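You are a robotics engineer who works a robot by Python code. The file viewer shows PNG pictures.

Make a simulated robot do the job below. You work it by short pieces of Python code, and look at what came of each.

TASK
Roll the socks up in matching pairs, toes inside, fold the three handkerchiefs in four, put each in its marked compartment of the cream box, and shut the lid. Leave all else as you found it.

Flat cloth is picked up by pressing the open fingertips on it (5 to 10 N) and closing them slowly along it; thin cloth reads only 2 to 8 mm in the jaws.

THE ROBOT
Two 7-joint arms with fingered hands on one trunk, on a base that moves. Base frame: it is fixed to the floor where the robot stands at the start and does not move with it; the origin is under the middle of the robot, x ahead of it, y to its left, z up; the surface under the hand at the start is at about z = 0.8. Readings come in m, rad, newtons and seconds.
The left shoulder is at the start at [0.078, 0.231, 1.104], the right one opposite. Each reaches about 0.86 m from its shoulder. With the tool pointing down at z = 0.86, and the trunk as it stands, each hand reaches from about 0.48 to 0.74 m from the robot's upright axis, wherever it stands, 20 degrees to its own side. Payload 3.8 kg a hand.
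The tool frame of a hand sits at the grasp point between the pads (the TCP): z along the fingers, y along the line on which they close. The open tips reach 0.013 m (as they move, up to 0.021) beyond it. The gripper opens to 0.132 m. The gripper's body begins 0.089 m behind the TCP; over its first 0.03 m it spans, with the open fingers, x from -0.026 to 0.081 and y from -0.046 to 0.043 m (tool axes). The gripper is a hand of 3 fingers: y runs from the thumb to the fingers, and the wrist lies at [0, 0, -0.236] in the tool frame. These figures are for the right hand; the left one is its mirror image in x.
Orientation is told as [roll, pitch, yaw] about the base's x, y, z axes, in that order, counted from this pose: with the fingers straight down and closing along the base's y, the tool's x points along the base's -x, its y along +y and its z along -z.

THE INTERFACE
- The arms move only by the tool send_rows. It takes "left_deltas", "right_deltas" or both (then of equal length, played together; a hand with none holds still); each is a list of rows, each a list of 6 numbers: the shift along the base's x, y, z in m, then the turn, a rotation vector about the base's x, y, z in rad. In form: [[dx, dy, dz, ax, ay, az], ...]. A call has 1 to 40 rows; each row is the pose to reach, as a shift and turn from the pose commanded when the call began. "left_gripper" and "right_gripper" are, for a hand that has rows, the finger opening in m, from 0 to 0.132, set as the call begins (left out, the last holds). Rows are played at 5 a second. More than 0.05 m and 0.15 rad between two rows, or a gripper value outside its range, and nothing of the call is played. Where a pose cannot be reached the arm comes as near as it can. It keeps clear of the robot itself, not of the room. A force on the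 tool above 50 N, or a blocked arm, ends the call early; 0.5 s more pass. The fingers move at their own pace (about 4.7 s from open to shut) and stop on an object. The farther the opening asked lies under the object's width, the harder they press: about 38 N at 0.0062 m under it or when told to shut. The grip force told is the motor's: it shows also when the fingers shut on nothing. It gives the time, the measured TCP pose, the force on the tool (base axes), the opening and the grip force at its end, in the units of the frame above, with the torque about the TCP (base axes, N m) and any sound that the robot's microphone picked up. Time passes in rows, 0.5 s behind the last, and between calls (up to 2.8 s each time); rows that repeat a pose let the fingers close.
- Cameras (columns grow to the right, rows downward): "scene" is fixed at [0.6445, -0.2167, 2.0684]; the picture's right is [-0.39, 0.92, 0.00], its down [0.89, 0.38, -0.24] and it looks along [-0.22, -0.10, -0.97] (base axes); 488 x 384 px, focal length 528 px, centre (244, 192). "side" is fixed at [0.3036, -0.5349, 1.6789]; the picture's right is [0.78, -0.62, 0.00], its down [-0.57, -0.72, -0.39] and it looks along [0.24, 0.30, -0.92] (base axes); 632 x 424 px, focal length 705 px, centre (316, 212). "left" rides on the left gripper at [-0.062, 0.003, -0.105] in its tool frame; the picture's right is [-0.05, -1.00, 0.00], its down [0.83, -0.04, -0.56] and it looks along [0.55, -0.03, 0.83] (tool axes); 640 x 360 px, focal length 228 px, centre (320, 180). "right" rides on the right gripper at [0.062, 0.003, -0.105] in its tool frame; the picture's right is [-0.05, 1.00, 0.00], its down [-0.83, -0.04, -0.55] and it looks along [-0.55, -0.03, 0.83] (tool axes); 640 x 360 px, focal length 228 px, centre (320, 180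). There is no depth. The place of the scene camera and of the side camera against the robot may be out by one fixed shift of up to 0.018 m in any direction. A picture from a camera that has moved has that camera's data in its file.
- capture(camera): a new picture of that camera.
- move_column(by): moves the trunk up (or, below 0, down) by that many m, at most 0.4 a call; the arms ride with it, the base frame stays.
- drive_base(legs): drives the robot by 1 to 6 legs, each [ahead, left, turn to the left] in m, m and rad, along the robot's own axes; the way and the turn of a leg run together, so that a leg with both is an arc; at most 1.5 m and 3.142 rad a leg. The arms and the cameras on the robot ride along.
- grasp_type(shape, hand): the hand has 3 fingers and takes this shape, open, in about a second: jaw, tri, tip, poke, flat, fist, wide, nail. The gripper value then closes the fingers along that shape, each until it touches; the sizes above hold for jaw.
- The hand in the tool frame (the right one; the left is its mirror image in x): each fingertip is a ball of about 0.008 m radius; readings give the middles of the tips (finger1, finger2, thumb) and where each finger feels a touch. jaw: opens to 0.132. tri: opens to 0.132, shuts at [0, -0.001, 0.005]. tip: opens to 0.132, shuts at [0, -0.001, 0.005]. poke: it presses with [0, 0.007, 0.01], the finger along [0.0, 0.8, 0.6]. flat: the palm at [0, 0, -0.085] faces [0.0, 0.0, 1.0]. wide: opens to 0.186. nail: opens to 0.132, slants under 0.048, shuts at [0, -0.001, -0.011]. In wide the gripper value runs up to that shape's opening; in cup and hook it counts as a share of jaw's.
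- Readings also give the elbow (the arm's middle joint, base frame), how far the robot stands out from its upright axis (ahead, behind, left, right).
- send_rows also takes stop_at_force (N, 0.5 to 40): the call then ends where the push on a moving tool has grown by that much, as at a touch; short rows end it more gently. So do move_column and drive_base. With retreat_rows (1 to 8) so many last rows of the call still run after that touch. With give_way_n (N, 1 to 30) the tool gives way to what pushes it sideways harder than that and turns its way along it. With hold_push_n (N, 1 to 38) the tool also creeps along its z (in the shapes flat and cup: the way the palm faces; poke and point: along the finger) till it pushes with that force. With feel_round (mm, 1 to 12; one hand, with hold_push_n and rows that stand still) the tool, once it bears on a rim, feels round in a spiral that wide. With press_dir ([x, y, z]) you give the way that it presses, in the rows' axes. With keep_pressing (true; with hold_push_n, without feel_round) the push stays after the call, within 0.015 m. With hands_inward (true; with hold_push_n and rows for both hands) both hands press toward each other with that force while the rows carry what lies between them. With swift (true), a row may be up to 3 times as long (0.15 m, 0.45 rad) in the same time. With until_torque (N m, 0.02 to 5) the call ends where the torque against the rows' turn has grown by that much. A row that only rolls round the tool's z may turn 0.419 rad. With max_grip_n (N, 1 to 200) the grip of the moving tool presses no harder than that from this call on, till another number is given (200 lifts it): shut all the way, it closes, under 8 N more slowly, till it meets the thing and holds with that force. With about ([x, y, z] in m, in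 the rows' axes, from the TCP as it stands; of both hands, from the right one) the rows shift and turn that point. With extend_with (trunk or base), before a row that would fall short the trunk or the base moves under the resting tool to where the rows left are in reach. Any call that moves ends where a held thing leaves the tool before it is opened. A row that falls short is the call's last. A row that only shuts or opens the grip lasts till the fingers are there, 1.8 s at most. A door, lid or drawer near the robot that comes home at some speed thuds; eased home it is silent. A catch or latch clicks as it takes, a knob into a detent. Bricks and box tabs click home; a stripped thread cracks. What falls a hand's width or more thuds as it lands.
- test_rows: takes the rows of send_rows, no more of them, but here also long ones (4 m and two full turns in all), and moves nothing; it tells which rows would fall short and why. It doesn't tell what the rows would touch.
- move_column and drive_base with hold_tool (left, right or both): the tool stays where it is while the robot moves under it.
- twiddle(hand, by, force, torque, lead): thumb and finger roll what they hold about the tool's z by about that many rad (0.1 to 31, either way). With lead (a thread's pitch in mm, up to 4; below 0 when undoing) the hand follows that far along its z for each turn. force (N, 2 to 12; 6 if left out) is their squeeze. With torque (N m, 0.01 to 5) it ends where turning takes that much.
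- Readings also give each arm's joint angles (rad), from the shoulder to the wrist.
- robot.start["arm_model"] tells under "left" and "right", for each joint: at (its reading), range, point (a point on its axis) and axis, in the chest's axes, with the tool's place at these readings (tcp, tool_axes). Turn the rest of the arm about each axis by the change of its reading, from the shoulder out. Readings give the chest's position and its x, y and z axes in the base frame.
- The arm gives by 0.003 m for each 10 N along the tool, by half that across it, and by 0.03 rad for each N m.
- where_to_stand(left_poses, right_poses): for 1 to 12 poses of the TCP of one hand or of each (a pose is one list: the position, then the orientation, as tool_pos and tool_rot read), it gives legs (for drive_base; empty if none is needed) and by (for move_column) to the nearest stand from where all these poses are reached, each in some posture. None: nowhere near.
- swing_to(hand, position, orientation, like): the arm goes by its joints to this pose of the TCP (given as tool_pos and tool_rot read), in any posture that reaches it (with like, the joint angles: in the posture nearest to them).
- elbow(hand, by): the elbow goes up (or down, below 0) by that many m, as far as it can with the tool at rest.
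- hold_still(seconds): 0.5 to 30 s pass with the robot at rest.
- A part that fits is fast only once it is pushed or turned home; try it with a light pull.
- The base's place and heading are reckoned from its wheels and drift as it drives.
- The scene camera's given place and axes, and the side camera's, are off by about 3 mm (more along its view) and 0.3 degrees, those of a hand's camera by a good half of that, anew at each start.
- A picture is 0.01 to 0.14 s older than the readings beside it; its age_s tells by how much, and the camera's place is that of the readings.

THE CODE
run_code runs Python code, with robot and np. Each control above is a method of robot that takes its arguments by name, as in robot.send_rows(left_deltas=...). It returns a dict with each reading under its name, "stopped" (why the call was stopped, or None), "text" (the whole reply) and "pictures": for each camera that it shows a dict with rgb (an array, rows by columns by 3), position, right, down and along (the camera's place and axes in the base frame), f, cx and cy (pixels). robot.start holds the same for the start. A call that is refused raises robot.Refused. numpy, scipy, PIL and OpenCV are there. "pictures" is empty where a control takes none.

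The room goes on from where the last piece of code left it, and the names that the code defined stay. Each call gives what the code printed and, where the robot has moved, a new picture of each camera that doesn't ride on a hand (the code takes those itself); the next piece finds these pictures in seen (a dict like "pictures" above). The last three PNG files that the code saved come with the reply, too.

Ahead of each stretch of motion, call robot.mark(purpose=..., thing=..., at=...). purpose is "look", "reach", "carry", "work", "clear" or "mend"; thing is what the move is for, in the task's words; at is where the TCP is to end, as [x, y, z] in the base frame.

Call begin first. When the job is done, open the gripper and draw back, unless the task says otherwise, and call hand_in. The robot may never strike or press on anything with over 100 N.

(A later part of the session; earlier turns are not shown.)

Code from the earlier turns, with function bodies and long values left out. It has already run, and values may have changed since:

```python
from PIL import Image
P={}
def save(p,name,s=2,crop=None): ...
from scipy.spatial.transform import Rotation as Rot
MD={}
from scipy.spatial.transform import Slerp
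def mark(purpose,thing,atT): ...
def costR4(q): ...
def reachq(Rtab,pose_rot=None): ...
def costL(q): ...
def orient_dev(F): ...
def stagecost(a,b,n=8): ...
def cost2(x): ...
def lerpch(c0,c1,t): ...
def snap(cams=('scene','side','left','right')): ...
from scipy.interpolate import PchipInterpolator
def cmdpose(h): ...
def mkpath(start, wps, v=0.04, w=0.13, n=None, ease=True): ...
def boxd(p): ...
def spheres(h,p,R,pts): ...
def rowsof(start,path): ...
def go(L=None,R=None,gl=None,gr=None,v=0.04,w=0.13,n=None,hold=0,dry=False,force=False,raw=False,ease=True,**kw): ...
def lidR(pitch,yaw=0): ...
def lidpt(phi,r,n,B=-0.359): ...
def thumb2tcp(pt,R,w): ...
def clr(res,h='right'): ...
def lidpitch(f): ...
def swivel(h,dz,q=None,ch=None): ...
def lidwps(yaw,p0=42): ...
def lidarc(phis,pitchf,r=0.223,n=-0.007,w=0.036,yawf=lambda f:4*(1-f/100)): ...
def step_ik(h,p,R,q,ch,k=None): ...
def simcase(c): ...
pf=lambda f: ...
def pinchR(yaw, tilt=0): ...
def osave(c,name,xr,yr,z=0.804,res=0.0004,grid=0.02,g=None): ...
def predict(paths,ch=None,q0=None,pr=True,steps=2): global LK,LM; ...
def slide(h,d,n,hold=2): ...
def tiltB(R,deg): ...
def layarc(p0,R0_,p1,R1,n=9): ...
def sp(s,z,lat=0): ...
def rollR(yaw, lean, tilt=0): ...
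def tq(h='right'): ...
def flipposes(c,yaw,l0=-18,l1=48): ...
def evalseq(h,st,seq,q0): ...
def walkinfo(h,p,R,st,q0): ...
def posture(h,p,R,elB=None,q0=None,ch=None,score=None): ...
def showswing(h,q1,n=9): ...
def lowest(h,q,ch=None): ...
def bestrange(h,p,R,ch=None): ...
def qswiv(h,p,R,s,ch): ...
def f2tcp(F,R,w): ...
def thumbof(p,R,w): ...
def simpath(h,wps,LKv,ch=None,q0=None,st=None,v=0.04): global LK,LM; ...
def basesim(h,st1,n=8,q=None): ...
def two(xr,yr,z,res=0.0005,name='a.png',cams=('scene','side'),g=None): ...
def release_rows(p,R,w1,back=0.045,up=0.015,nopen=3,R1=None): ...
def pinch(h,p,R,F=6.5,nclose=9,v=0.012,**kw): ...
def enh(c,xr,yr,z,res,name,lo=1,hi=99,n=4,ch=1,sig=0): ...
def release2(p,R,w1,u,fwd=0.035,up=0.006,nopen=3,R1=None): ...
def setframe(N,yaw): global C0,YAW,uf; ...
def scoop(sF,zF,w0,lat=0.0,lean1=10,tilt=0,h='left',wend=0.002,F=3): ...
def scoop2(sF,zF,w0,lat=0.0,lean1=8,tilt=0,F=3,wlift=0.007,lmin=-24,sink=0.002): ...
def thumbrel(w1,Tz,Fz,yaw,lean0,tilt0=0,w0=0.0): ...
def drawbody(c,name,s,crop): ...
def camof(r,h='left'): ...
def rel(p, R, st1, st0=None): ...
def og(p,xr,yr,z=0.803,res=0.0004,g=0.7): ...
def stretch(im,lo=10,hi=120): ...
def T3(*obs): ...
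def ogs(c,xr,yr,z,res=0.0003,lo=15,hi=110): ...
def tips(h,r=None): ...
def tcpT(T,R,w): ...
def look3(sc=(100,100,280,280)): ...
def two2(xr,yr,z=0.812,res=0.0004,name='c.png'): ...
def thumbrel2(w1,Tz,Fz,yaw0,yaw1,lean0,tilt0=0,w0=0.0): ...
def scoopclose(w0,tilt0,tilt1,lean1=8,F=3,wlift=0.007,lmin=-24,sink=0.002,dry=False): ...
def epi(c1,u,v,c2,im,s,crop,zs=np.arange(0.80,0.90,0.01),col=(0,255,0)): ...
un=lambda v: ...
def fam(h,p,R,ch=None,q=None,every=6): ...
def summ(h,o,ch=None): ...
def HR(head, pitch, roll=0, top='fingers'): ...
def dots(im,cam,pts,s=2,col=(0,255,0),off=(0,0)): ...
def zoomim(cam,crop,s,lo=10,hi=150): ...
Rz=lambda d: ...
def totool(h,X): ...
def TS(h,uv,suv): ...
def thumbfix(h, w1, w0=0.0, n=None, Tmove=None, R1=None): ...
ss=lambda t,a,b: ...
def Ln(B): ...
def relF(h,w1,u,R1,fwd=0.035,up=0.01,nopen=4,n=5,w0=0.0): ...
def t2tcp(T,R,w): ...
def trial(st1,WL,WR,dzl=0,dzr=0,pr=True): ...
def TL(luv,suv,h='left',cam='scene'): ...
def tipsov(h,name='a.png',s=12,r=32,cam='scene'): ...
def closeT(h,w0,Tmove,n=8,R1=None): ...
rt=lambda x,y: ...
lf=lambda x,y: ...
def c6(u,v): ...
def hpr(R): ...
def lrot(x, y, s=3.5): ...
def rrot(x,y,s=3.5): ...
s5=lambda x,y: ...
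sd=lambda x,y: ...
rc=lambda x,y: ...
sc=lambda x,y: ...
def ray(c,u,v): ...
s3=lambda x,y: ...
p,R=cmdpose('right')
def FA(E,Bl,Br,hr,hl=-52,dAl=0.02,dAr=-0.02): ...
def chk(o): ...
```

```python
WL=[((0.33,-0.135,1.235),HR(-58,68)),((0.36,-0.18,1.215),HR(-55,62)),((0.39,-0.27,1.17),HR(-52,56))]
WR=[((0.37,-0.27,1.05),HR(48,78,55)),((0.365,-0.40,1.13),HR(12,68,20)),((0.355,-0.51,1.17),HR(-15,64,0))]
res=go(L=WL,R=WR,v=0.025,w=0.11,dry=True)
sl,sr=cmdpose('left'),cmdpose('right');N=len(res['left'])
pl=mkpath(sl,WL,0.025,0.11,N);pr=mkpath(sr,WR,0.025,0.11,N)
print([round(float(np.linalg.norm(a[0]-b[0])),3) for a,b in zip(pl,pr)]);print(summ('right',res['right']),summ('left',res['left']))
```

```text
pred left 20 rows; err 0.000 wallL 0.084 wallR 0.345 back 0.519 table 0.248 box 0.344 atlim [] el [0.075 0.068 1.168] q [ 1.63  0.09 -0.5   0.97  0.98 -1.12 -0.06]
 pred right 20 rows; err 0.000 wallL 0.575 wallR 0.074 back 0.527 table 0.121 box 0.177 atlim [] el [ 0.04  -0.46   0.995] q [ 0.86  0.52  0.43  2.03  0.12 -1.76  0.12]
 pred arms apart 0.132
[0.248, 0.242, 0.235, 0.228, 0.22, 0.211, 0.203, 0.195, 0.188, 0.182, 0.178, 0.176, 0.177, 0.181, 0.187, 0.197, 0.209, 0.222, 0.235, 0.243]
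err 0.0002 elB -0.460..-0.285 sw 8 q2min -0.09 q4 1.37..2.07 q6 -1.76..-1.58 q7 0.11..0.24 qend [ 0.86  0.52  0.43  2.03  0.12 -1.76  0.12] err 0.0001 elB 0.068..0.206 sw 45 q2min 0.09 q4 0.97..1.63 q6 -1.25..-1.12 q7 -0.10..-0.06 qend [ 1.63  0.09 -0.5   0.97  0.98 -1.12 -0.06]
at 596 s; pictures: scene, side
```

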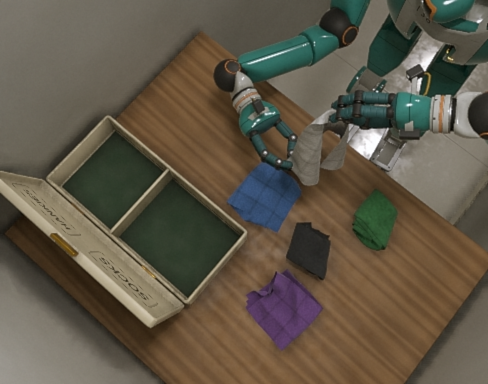

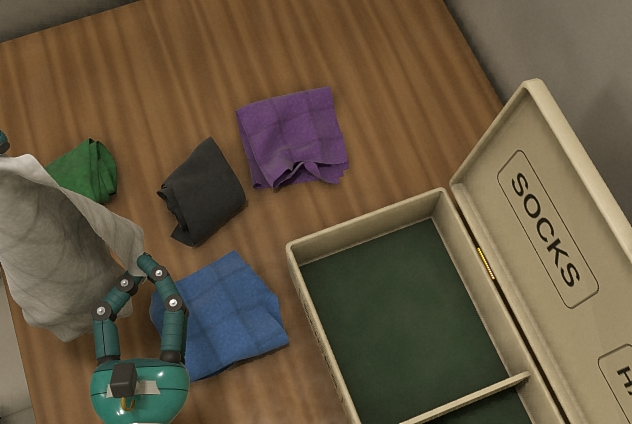

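```python
Lw=[(np.array(a),b) for a,b in [((0.325,-0.125,1.24),HR(-58,69)),((0.355,-0.175,1.235),HR(-55,64)),((0.39,-0.27,1.18),HR(-52,58))]]
Rw=[((0.37,-0.27,1.06),HR(48,78,55)),((0.365,-0.40,1.145),HR(12,69,20)),((0.355,-0.51,1.18),HR(-15,66,0))]
N=21;pr=mkpath(sr,Rw,0.025,0.11,N);plf=mkpath(sl,Lw,0.025,0.11,200,False)
u=np.arange(1,N+1)/N;idx=np.clip((ss(u**1.25,0,1)*200).astype(int)-1,0,199) if False else np.clip(((lambda x:x*x*(3-2*x))(u**1.3)*200).astype(int)-1,0,199)
pl=[plf[i] for i in idx]
print([round(float(np.linalg.norm(a[0]-b[0])),3) for a,b in zip(pl,pr)])
assert max(np.linalg.norm(a[0]-b[0]) for a,b in zip(pl,pr))<0.253
mark('work','white handkerchief',Rw[-1][0])
r=go(L=pl,R=pr,raw=True,hold=2);print(tips('left'),tips('right'))
```

```text
[0.249, 0.244, 0.241, 0.238, 0.236, 0.233, 0.229, 0.224, 0.217, 0.21, 0.202, 0.195, 0.188, 0.183, 0.181, 0.184, 0.192, 0.202, 0.216, 0.234, 0.243]
 pred left 23 rows; err 0.000 wallL 0.082 wallR 0.346 back 0.520 table 0.246 box 0.351 atlim [] el [0.075 0.071 1.166] q [ 1.62  0.1  -0.49  1.    0.98 -1.11 -0.05]
 pred right 23 rows; err 0.000 wallL 0.575 wallR 0.072 back 0.527 table 0.121 box 0.177 atlim [] el [ 0.04  -0.463  0.997] q [ 0.86  0.53  0.43  2.04  0.12 -1.74  0.13]
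 pred arms apart 0.125
t 600.7 stand [-0.25  -0.114  5.555] stopped: None
  L p [ 0.3901 -0.2699  1.1804] z [ 0.52 -0.67 -0.53] y [ 0.32 -0.41  0.85] w 0.0000 gf 15.2 F [-1.1 -0.1 -0.1] el [0.077 0.071 1.164] q [ 1.62  0.1  -0.48  1.01  0.97 -1.11 -0.05]
  R p [ 0.3549 -0.5103  1.1806] z [ 0.88 -0.23 -0.41] y [ 0.4  -0.11  0.91] w 0.0000 gf 14.9 F [-1.9  0.9 -0.5] el [ 0.04  -0.467  0.999] q [ 0.86  0.55  0.43  2.04  0.15 -1.75  0.15]
   > left_mean force: [-0.8, 0.21, -0.08]
   > right_mean force: [-1.69, 1.39, -0.25]
   > left joints allow a turn about the tool's z of: [2.967, -3.491]
   > right joints allow a turn about the tool's z of: [5.061, -4.189]
   > stops so far: 2
['left_fingertips: [[-0.0122, 0.0035, 0.0046], [0.0121, 0.0036, 0.0052], [0.0, -0.0042, 0.0037]]'] ['right_fingertips: [[0.0121, 0.0021, 0.0058], [-0.0122, 0.0018, 0.0066], [-0.0006, -0.0048, 0.0037]]']
at 601 s; pictures: scene, side
```

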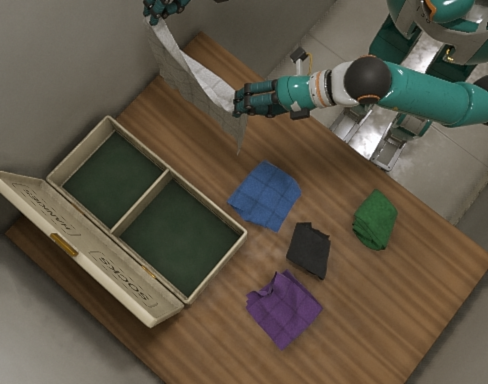

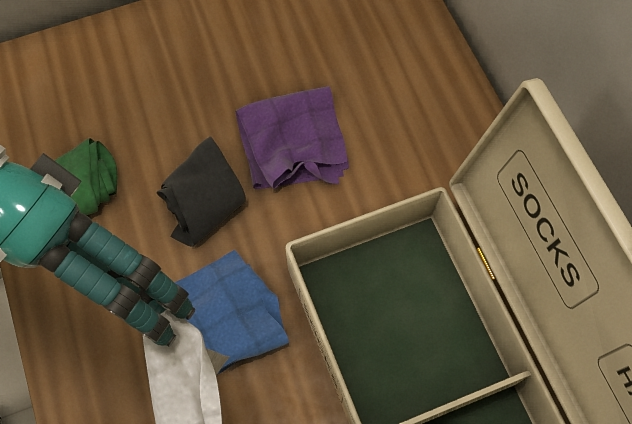

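```python
snap();save(stretch(P['scene']['rgb'],10,170),'a.png',6,(130,20,320,200));save(stretch(P['right']['rgb'],10,180),'b.png',2);save(stretch(P['left']['rgb'],10,200),'c.png',2)
```

```text
at 602 s; pictures: a.png, b.png, c.png
```

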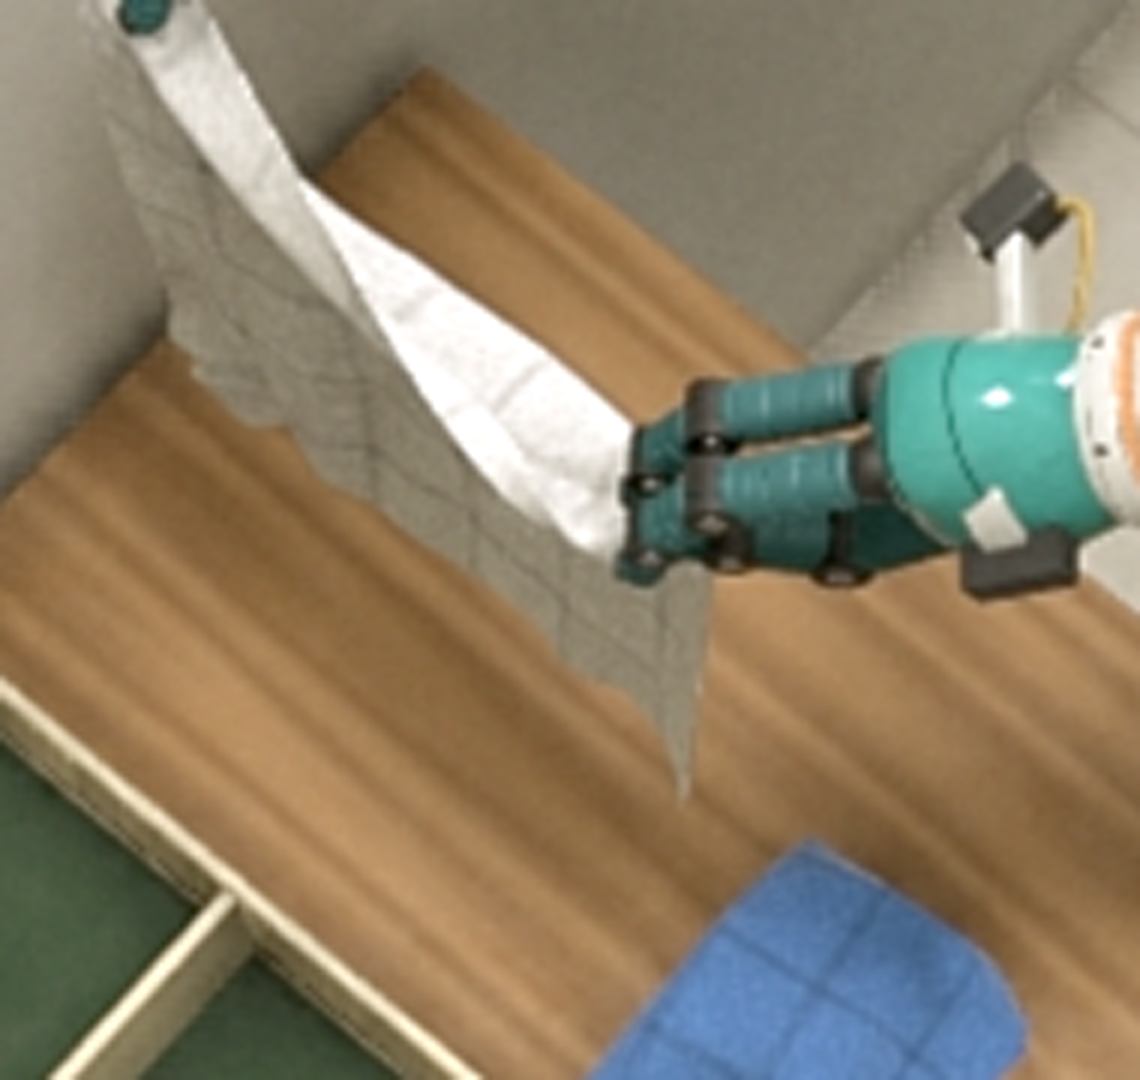

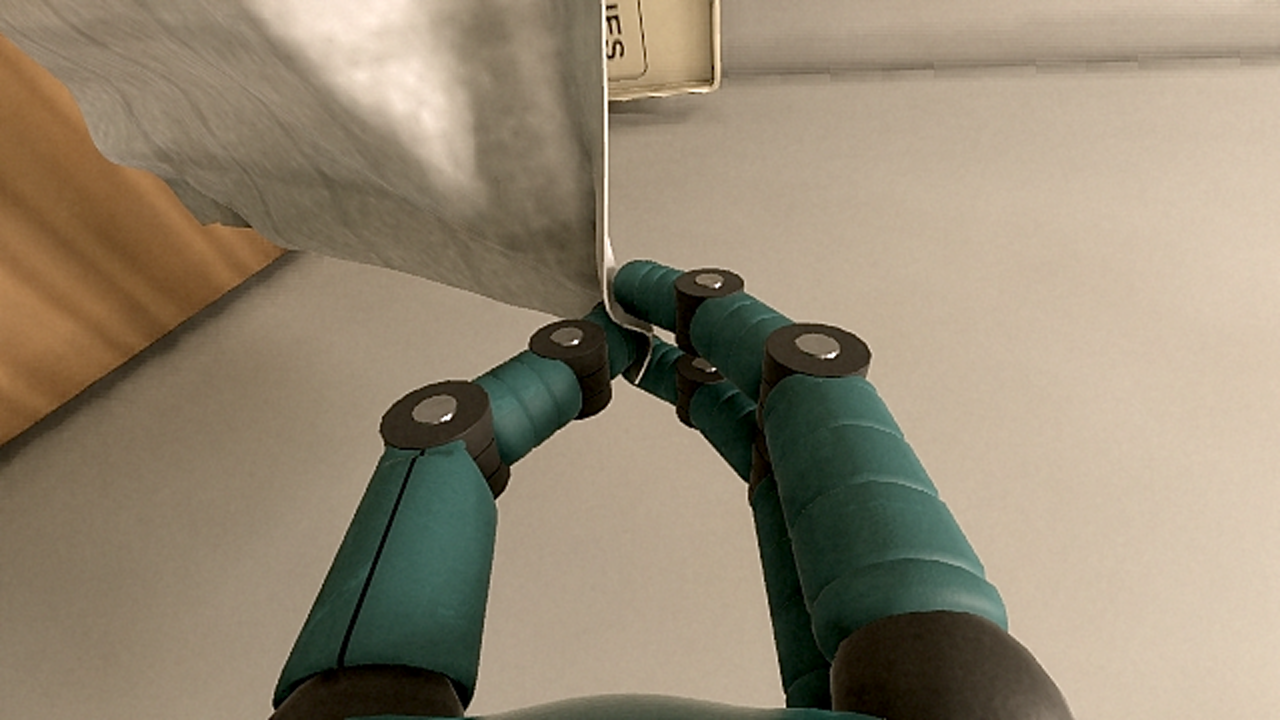

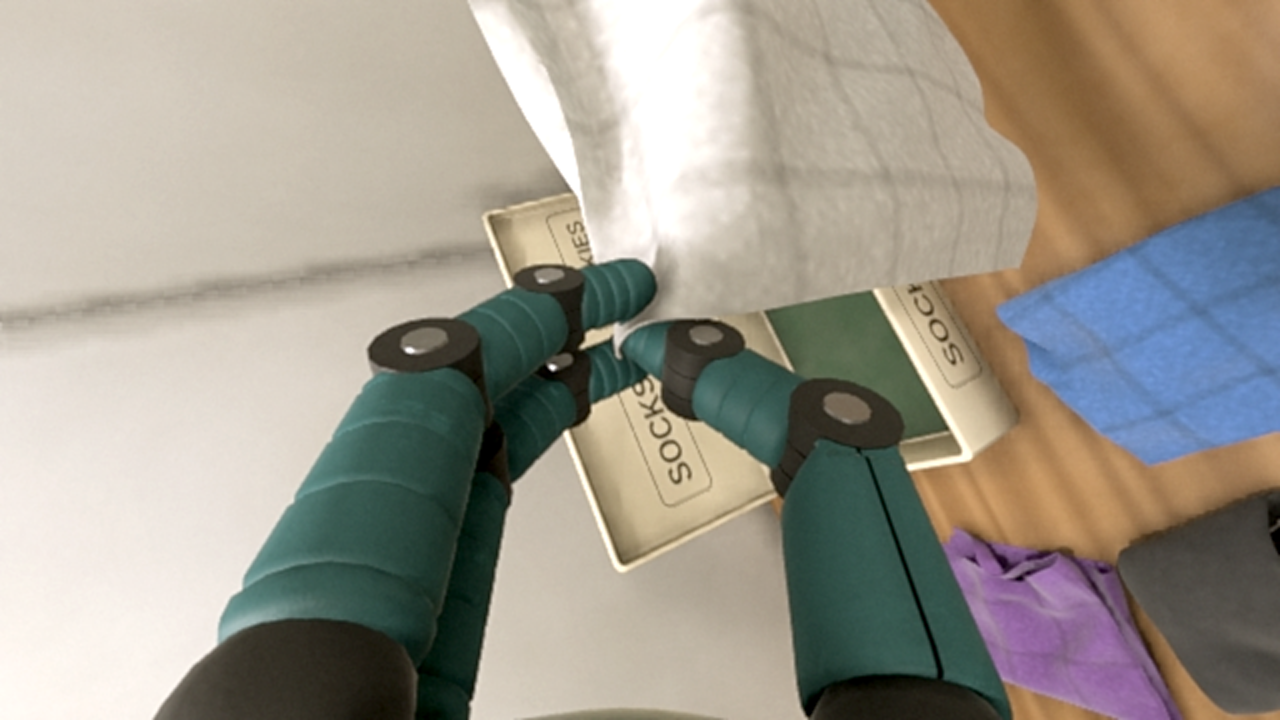

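```python
snap()
s6=lambda x,y:(130+(x+.5)/6-.5,20+(y+.5)/6-.5)
TL((510,134),s6(683,805),'left')
TL((517,92),s6(615,688),'left')
save(stretch(P['right']['rgb'],30,140),'a.png',7,(0,20,170,150));save(stretch(P['scene']['rgb'],20,110),'b.png',14,(140,40,210,110));save(stretch(P['left']['rgb'],30,200),'c.png',5,(400,0,580,180))
```

```text
[ 0.3987 -0.2535  0.9593] [0.5 0.4] tool [ 0.0169 -0.1921  0.1096]
[ 0.3787 -0.2945  0.9566] [-6.2 -5.5] tool [-0.0242 -0.1839  0.1281]
at 602 s; pictures: a.png, b.png, c.png
```

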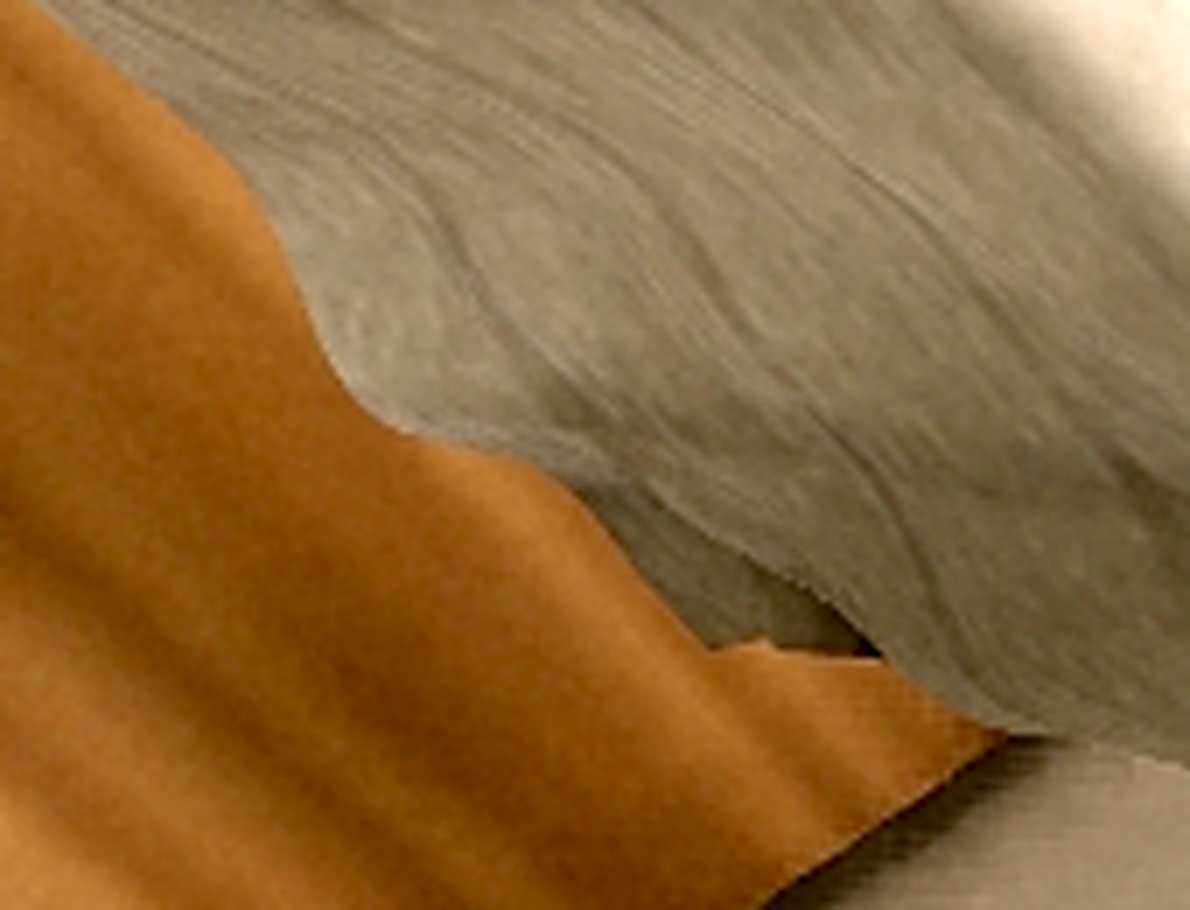

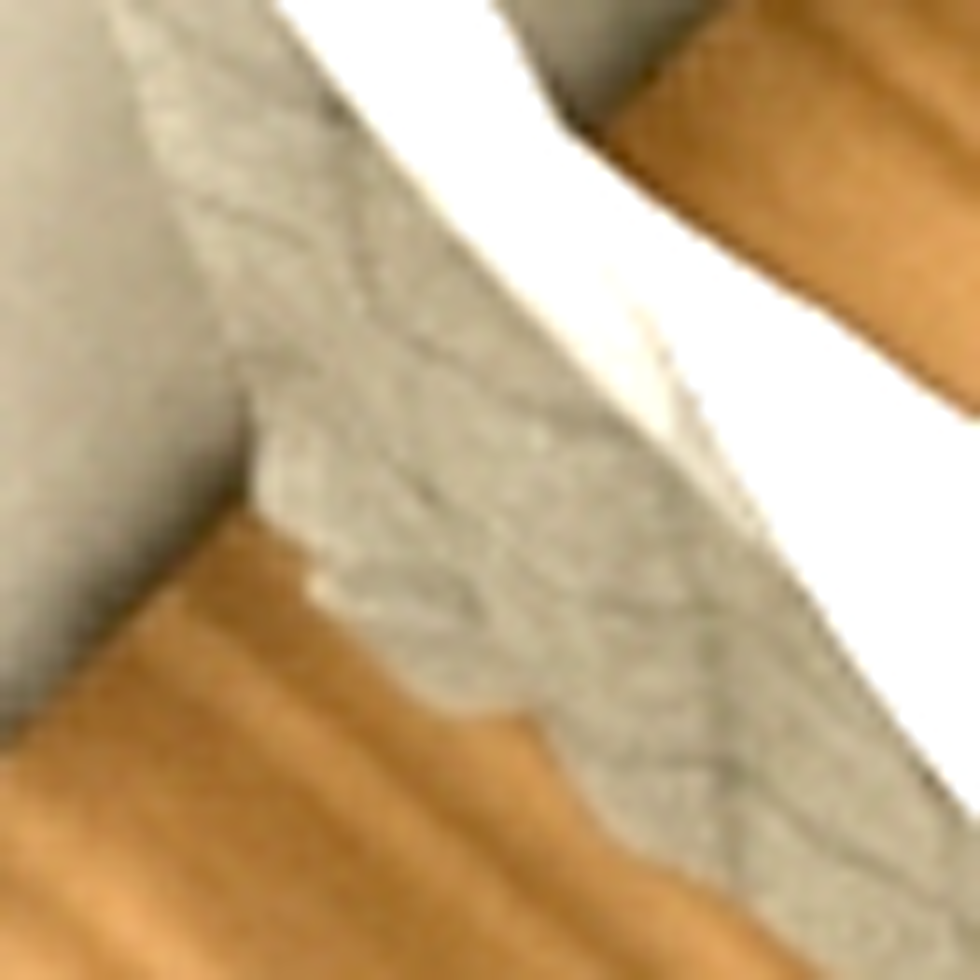

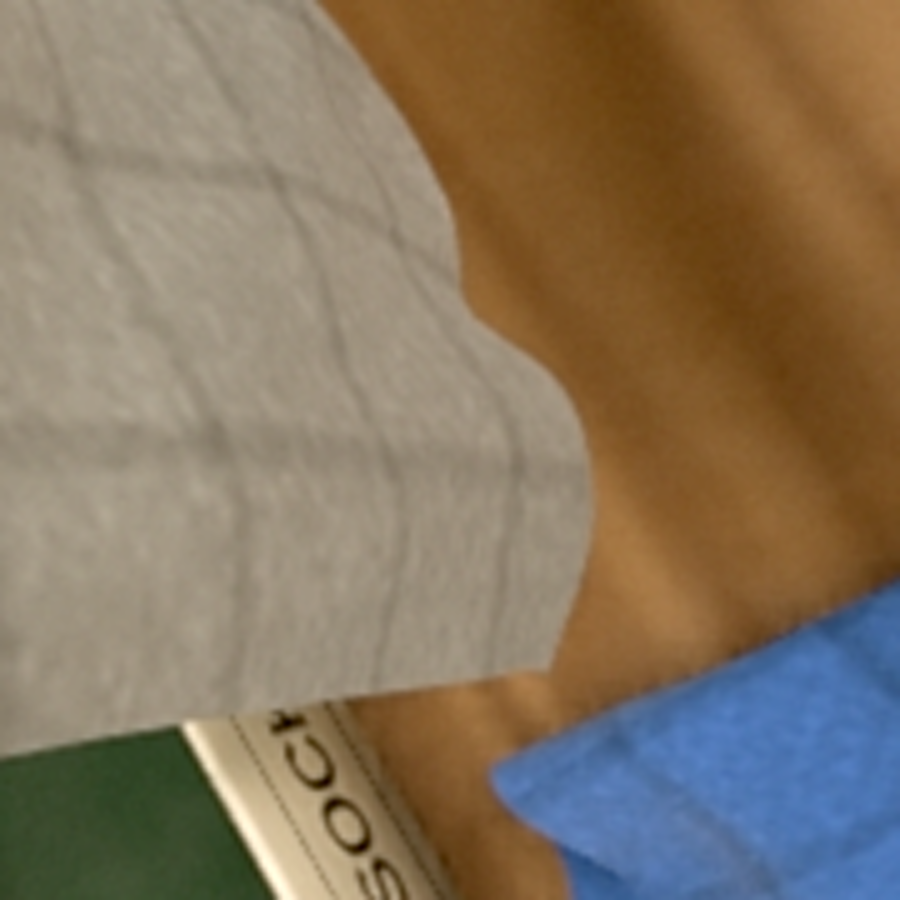

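```python
r7=lambda x,y:((x+.5)/7-.5,20+(y+.5)/7-.5);s14=lambda x,y:(140+(x+.5)/14-.5,40+(y+.5)/14-.5)
for a,b in (((708,650),(308,585)),((880,658),(255,500)),((560,480),(455,712)),((395,428),(540,712)),((245,180),(600,815)),((1000,728),(245,370))): TL(r7(*a),s14(*b),'right')
l5=lambda x,y:(400+(x+.5)/5-.5,(y+.5)/5-.5)
for a,b in (((465,305),(600,685)),((590,470),(650,720)),((455,220),(555,650))): TL(l5(*a),s6(*b),'left')
```

```text
[ 0.3765 -0.5148  0.9314] [3.2 1.9] tool [ 2.000e-04 -2.181e-01  1.226e-01]
[ 0.3803 -0.5156  0.9665] [3.4 2.3] tool [ 0.0005 -0.1845  0.1117]
[ 0.3776 -0.4868  0.9274] [-2.4 -1.4] tool [ 0.0275 -0.2243  0.1187]
[ 0.3682 -0.4758  0.9265] [-2.  -1.1] tool [ 0.0357 -0.2301  0.1083]
[ 0.3757 -0.452   0.9302] [2. 1.] tool [ 0.0606 -0.2263  0.108 ]
[ 0.3733 -0.5182  0.998 ] [2.7 2. ] tool [-0.0037 -0.1583  0.0931]
[ 0.3799 -0.3176  0.9543] [5.3 7.7] tool [-0.0374 -0.176   0.1455]
[ 0.3791 -0.2858  0.9513] [0.3 0.2] tool [-0.0185 -0.1919  0.1253]
[ 0.3774 -0.3396  0.9436] [3.2 5.4] tool [-0.0529 -0.1767  0.1645]
at 602 s; pictures: none, as the robot has not moved
```

```python
Br,Bl=-0.513,-0.267
WR=[((0.357,Br,1.09),HR(-15,60)),((0.349,Br,1.04),HR(-15,58)),((0.32,Br,1.0),HR(-15,58)),((0.268,Br,0.965),HR(-15,60)),((0.222,Br,0.942),HR(-15,60))]
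WL=[((0.39,Bl,1.07),HR(-52,56)),((0.381,Bl,1.02),HR(-52,55)),((0.343,Bl,0.983),HR(-52,55)),((0.285,Bl,0.953),HR(-52,55)),((0.235,Bl,0.933),HR(-52,55))]
def sync(WL,WR,ns):
    # both hands pass their k-th waypoint in the same row
    out=[]
    for h,W in (('left',WL),('right',WR)):
        st=cmdpose(h);ps=np.array([st[0]]+[w[0] for w in W]);Rs=Rot.from_matrix([st[1]]+[w[1] for w in W]);s=np.r_[0,np.cumsum(ns)]
        f=PchipInterpolator(s,ps);sl=Slerp(s,Rs);N=int(round(s[-1]))+1;wt=np.ones(N);wt[0]=wt[-1]=0.5;u=np.clip(np.cumsum(wt)/wt.sum()*s[-1],0,s[-1])
        out.append([(f(x),sl(x).as_matrix()) for x in u])
    return out
pl,pr=sync(WL,WR,[4,3,3,4,3])
res=go(L=pl,R=pr,raw=True,dry=True);print(summ('right',res['right']),chk(res['right']));print(summ('left',res['left']))
WR2=[((0.255,Br,0.918),HR(-15,45)),((0.305,Br,0.883),HR(-14,25)),((0.345,Br,0.845),HR(-10,6)),((0.355,Br,0.824),HR(-8,0))]
for lk in (0.,1.):
    ok,o=simpath('right',WR+WR2,lk,v=0.018);print(ok,summ('right',o),chk(o))
```

```text
pred left 18 rows; err 0.000 wallL 0.160 wallR 0.347 back 0.519 table 0.147 box 0.227 atlim [] el [-0.015  0.13   0.956] q [ 0.92  0.12 -0.79  1.71  0.5  -1.09  0.24]
 pred right 18 rows; err 0.000 wallL 0.693 wallR 0.068 back 0.588 table 0.153 box 0.286 atlim [] el [-0.198 -0.432  0.862] q [ 0.09  0.21  0.45  2.38  0.16 -1.35  0.13]
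 pred arms apart 0.143
err 0.0002 elB -0.467..-0.432 sw 14 q2min 0.21 q4 2.02..2.38 q6 -1.73..-1.35 q7 0.13..0.15 qend [ 0.09  0.21  0.45  2.38  0.16 -1.35  0.13] wallR 0.068 row 0/18 sph 5
err 0.0002 elB 0.074..0.130 sw 37 q2min 0.07 q4 1.03..1.71 q6 -1.09..-0.97 q7 -0.08..0.24 qend [ 0.92  0.12 -0.79  1.71  0.5  -1.09  0.24]
True err 0.0002 elB -0.467..-0.432 sw 14 q2min 0.21 q4 0.84..2.38 q6 -1.88..-1.35 q7 -0.04..0.15 qend [ 0.97  0.55  0.28  0.84  0.24 -1.79 -0.04] wallR 0.037 row 28/29 sph 3
True err 0.0002 elB -0.473..-0.434 sw 21 q2min 0.22 q4 0.84..2.38 q6 -1.87..-1.35 q7 0.00..0.16 qend [ 0.96  0.59  0.18  0.84  0.36 -1.77  0.  ] wallR 0.037 row 28/29 sph 3
at 602 s; pictures: scene, side
```

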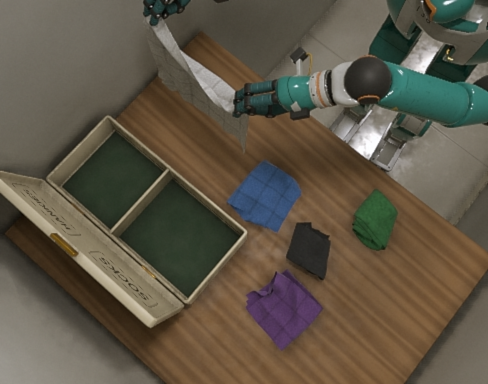

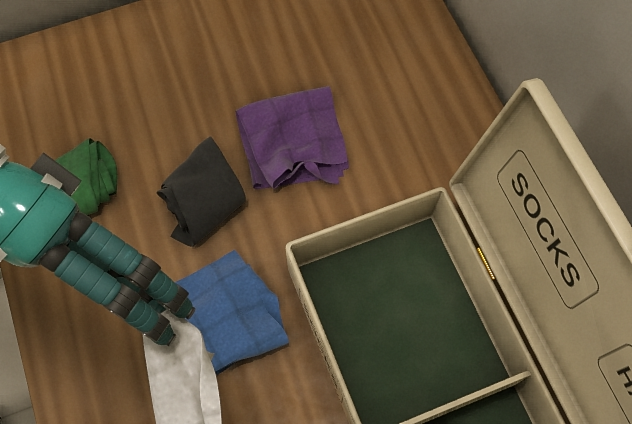

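```python
mark('work','white handkerchief',WR[-1][0])
r=go(L=pl,R=pr,raw=True);print(tips('left'),tips('right'))
snap();Image.fromarray(ogs('scene',(0.17,0.45),(-0.60,-0.2),0.803,0.0004,10,170)).save('a.png');save(stretch(P['right']['rgb'],10,180),'b.png',2);save(stretch(P['left']['rgb'],10,200),'c.png',2)
```

```text
pred left 18 rows; err 0.000 wallL 0.160 wallR 0.347 back 0.519 table 0.147 box 0.227 atlim [] el [-0.015  0.13   0.956] q [ 0.92  0.12 -0.79  1.71  0.5  -1.09  0.24]
 pred right 18 rows; err 0.000 wallL 0.693 wallR 0.068 back 0.588 table 0.153 box 0.286 atlim [] el [-0.198 -0.432  0.862] q [ 0.09  0.21  0.45  2.38  0.16 -1.35  0.13]
 pred arms apart 0.143
t 606.1 stand [-0.25  -0.114  5.555] stopped: None
  L p [ 0.2344 -0.2664  0.933 ] z [ 0.5  -0.65 -0.58] y [ 0.36 -0.45  0.82] w 0.0000 gf 15.0 F [-0.7 -0.2 -0.1] el [-0.017  0.129  0.955] q [ 0.91  0.12 -0.78  1.71  0.5  -1.1   0.23]
  R p [ 0.2213 -0.5127  0.9425] z [ 0.83 -0.23 -0.5 ] y [ 0.49 -0.13  0.86] w 0.0000 gf 14.8 F [-2.   0.5 -0.3] el [-0.198 -0.43   0.862] q [ 0.09  0.21  0.45  2.38  0.15 -1.36  0.12]
   > left joints allow a turn about the tool's z of: [6.283, -1.222]
   > right joints allow a turn about the tool's z of: [1.047, -4.887]
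   > stops so far: 2
['left_fingertips: [[-0.012, 0.0038, 0.0037], [0.0121, 0.0036, 0.0052], [0.0004, -0.0024, 0.0028]]'] ['right_fingertips: [[0.0121, 0.0021, 0.0058], [-0.0122, 0.0018, 0.0066], [-0.0006, -0.0048, 0.0037]]']
at 606 s; pictures: scene, side, a.png, b.png, c.png
```

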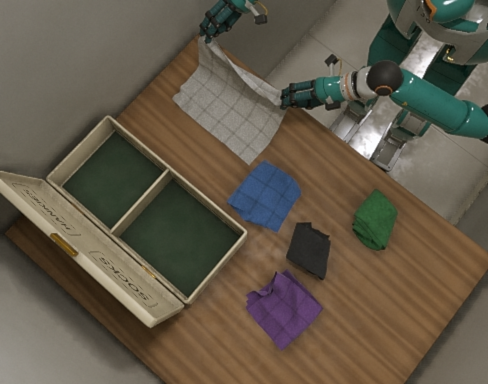

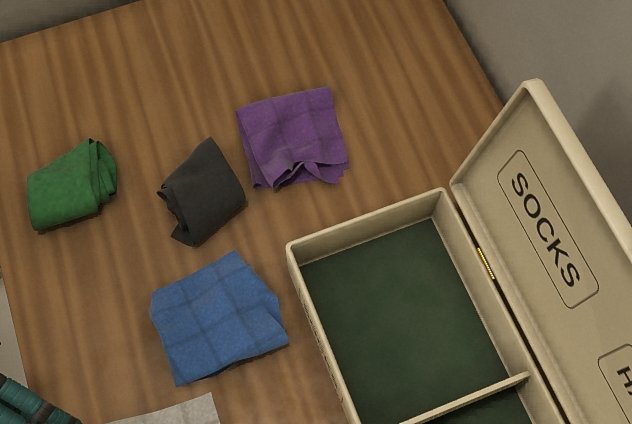

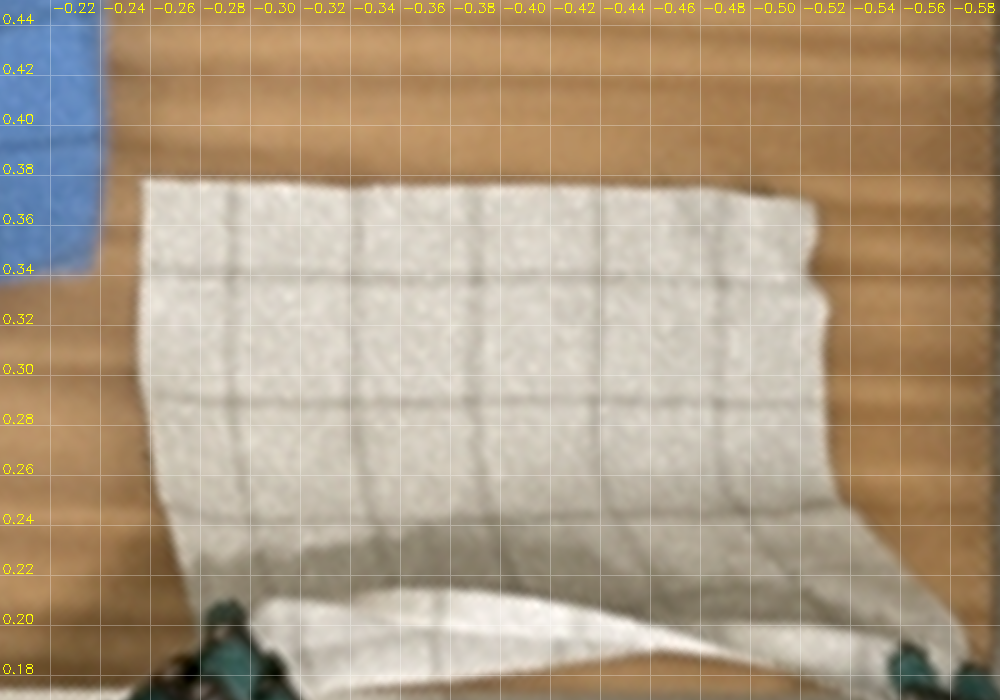

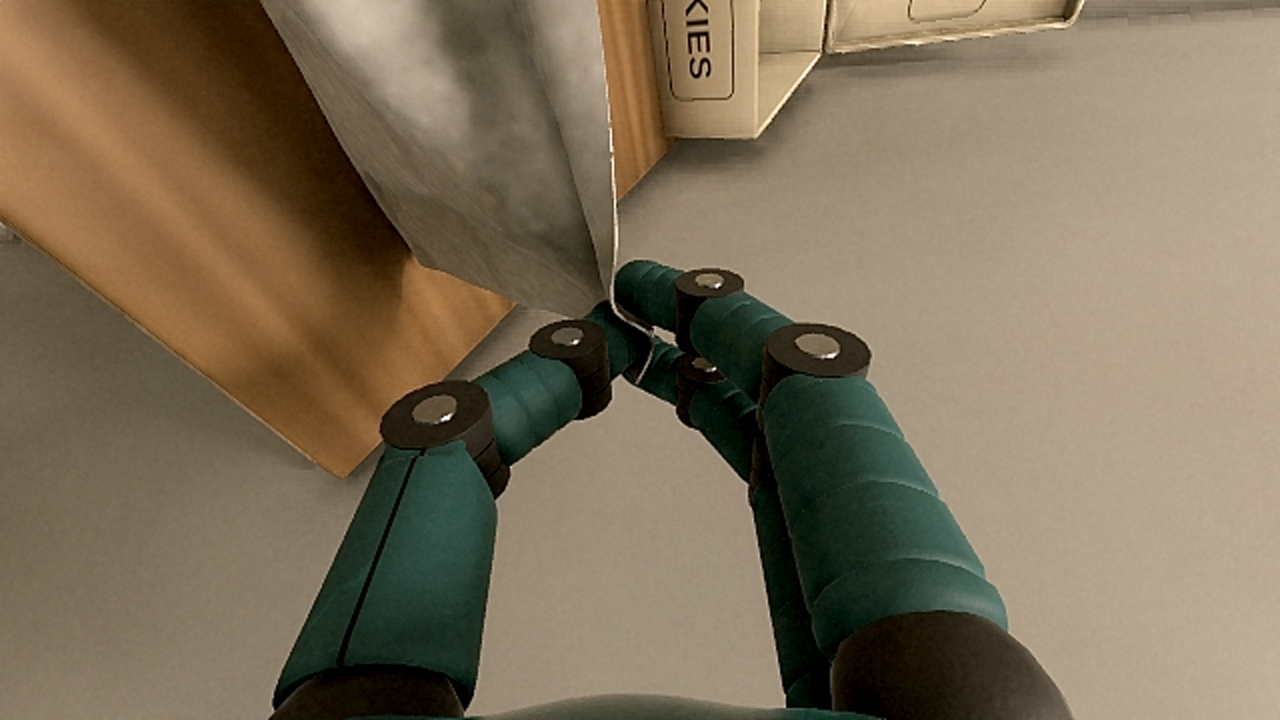

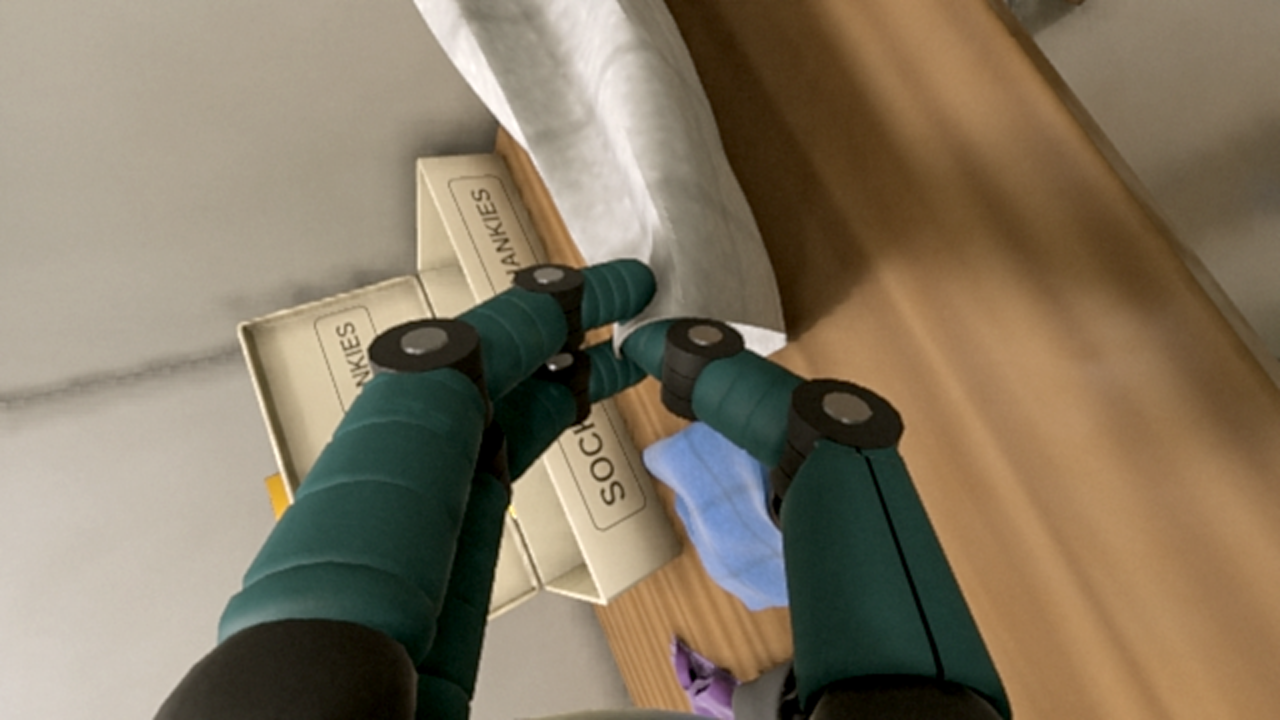

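```python
WR=[((0.25,-0.512,0.918),HR(-15,46)),((0.295,-0.51,0.883),HR(-13,25)),((0.335,-0.508,0.846),HR(-8,6)),((0.345,-0.507,0.824),HR(-5,0))]
WL=[((0.265,-0.266,0.912),HR(-52,54)),((0.312,-0.266,0.88),HR(-52,52)),((0.35,-0.266,0.847),HR(-52,48)),((0.358,-0.266,0.831),HR(-52,45))]
pl,pr=sync(WL,WR,[3,4,4,2.5])
mark('work','white handkerchief',WR[-1][0])
r=go(L=pl,R=pr,raw=True);print(tips('left'),tips('right'))
snap();Image.fromarray(ogs('scene',(0.17,0.45),(-0.60,-0.2),0.808,0.0004,10,170)).save('a.png');save(stretch(P['right']['rgb'],10,180),'b.png',2);save(stretch(P['left']['rgb'],10,200),'c.png',2)
```

```text
pred left 15 rows; err 0.000 wallL 0.162 wallR 0.338 back 0.543 table 0.060 box 0.165 atlim [] el [0.026 0.056 1.024] q [ 1.2  -0.05 -0.76  0.79  0.86 -0.78 -0.21]
 pred right 15 rows; err 0.000 wallL 0.694 wallR 0.043 back 0.500 table 0.085 box 0.135 atlim [] el [ 0.055 -0.453  1.011] q [ 0.93  0.54  0.28  0.94  0.26 -1.83 -0.07]
 pred arms apart 0.147
   alt right elbow B range -0.478 -0.434 end [ 0.051 -0.473  1.019] ok True
t 609.8 stand [-0.25  -0.114  5.555] stopped: None
  L p [ 0.3576 -0.2661  0.8322] z [ 0.44 -0.56 -0.71] y [ 0.44 -0.55  0.71] w 0.0000 gf 14.8 F [-0.8 -0.2  0.1] el [0.026 0.057 1.023] q [ 1.2  -0.05 -0.75  0.8   0.84 -0.79 -0.2 ]
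  R p [ 0.3443 -0.5071  0.824 ] z [ 0.01 -0.   -1.  ] y [ 1.   -0.09  0.01] w 0.0000 gf 14.8 F [-0.3  0.4  0.1] el [ 0.053 -0.454  1.009] q [ 0.92  0.54  0.27  0.95  0.27 -1.83 -0.06]
   > left joints allow a turn about the tool's z of: [2.967, -3.491]
   > right joints allow a turn about the tool's z of: [3.491, -3.142]
   > stops so far: 2
['left_fingertips: [[-0.012, 0.0038, 0.0037], [0.0121, 0.0036, 0.0052], [-0.0003, -0.0034, 0.0017]]'] ['right_fingertips: [[0.0117, 0.0027, 0.0071], [-0.0117, 0.0026, 0.0062], [0.0003, -0.0042, 0.0038]]']
at 610 s; pictures: scene, side, a.png, b.png, c.png
```

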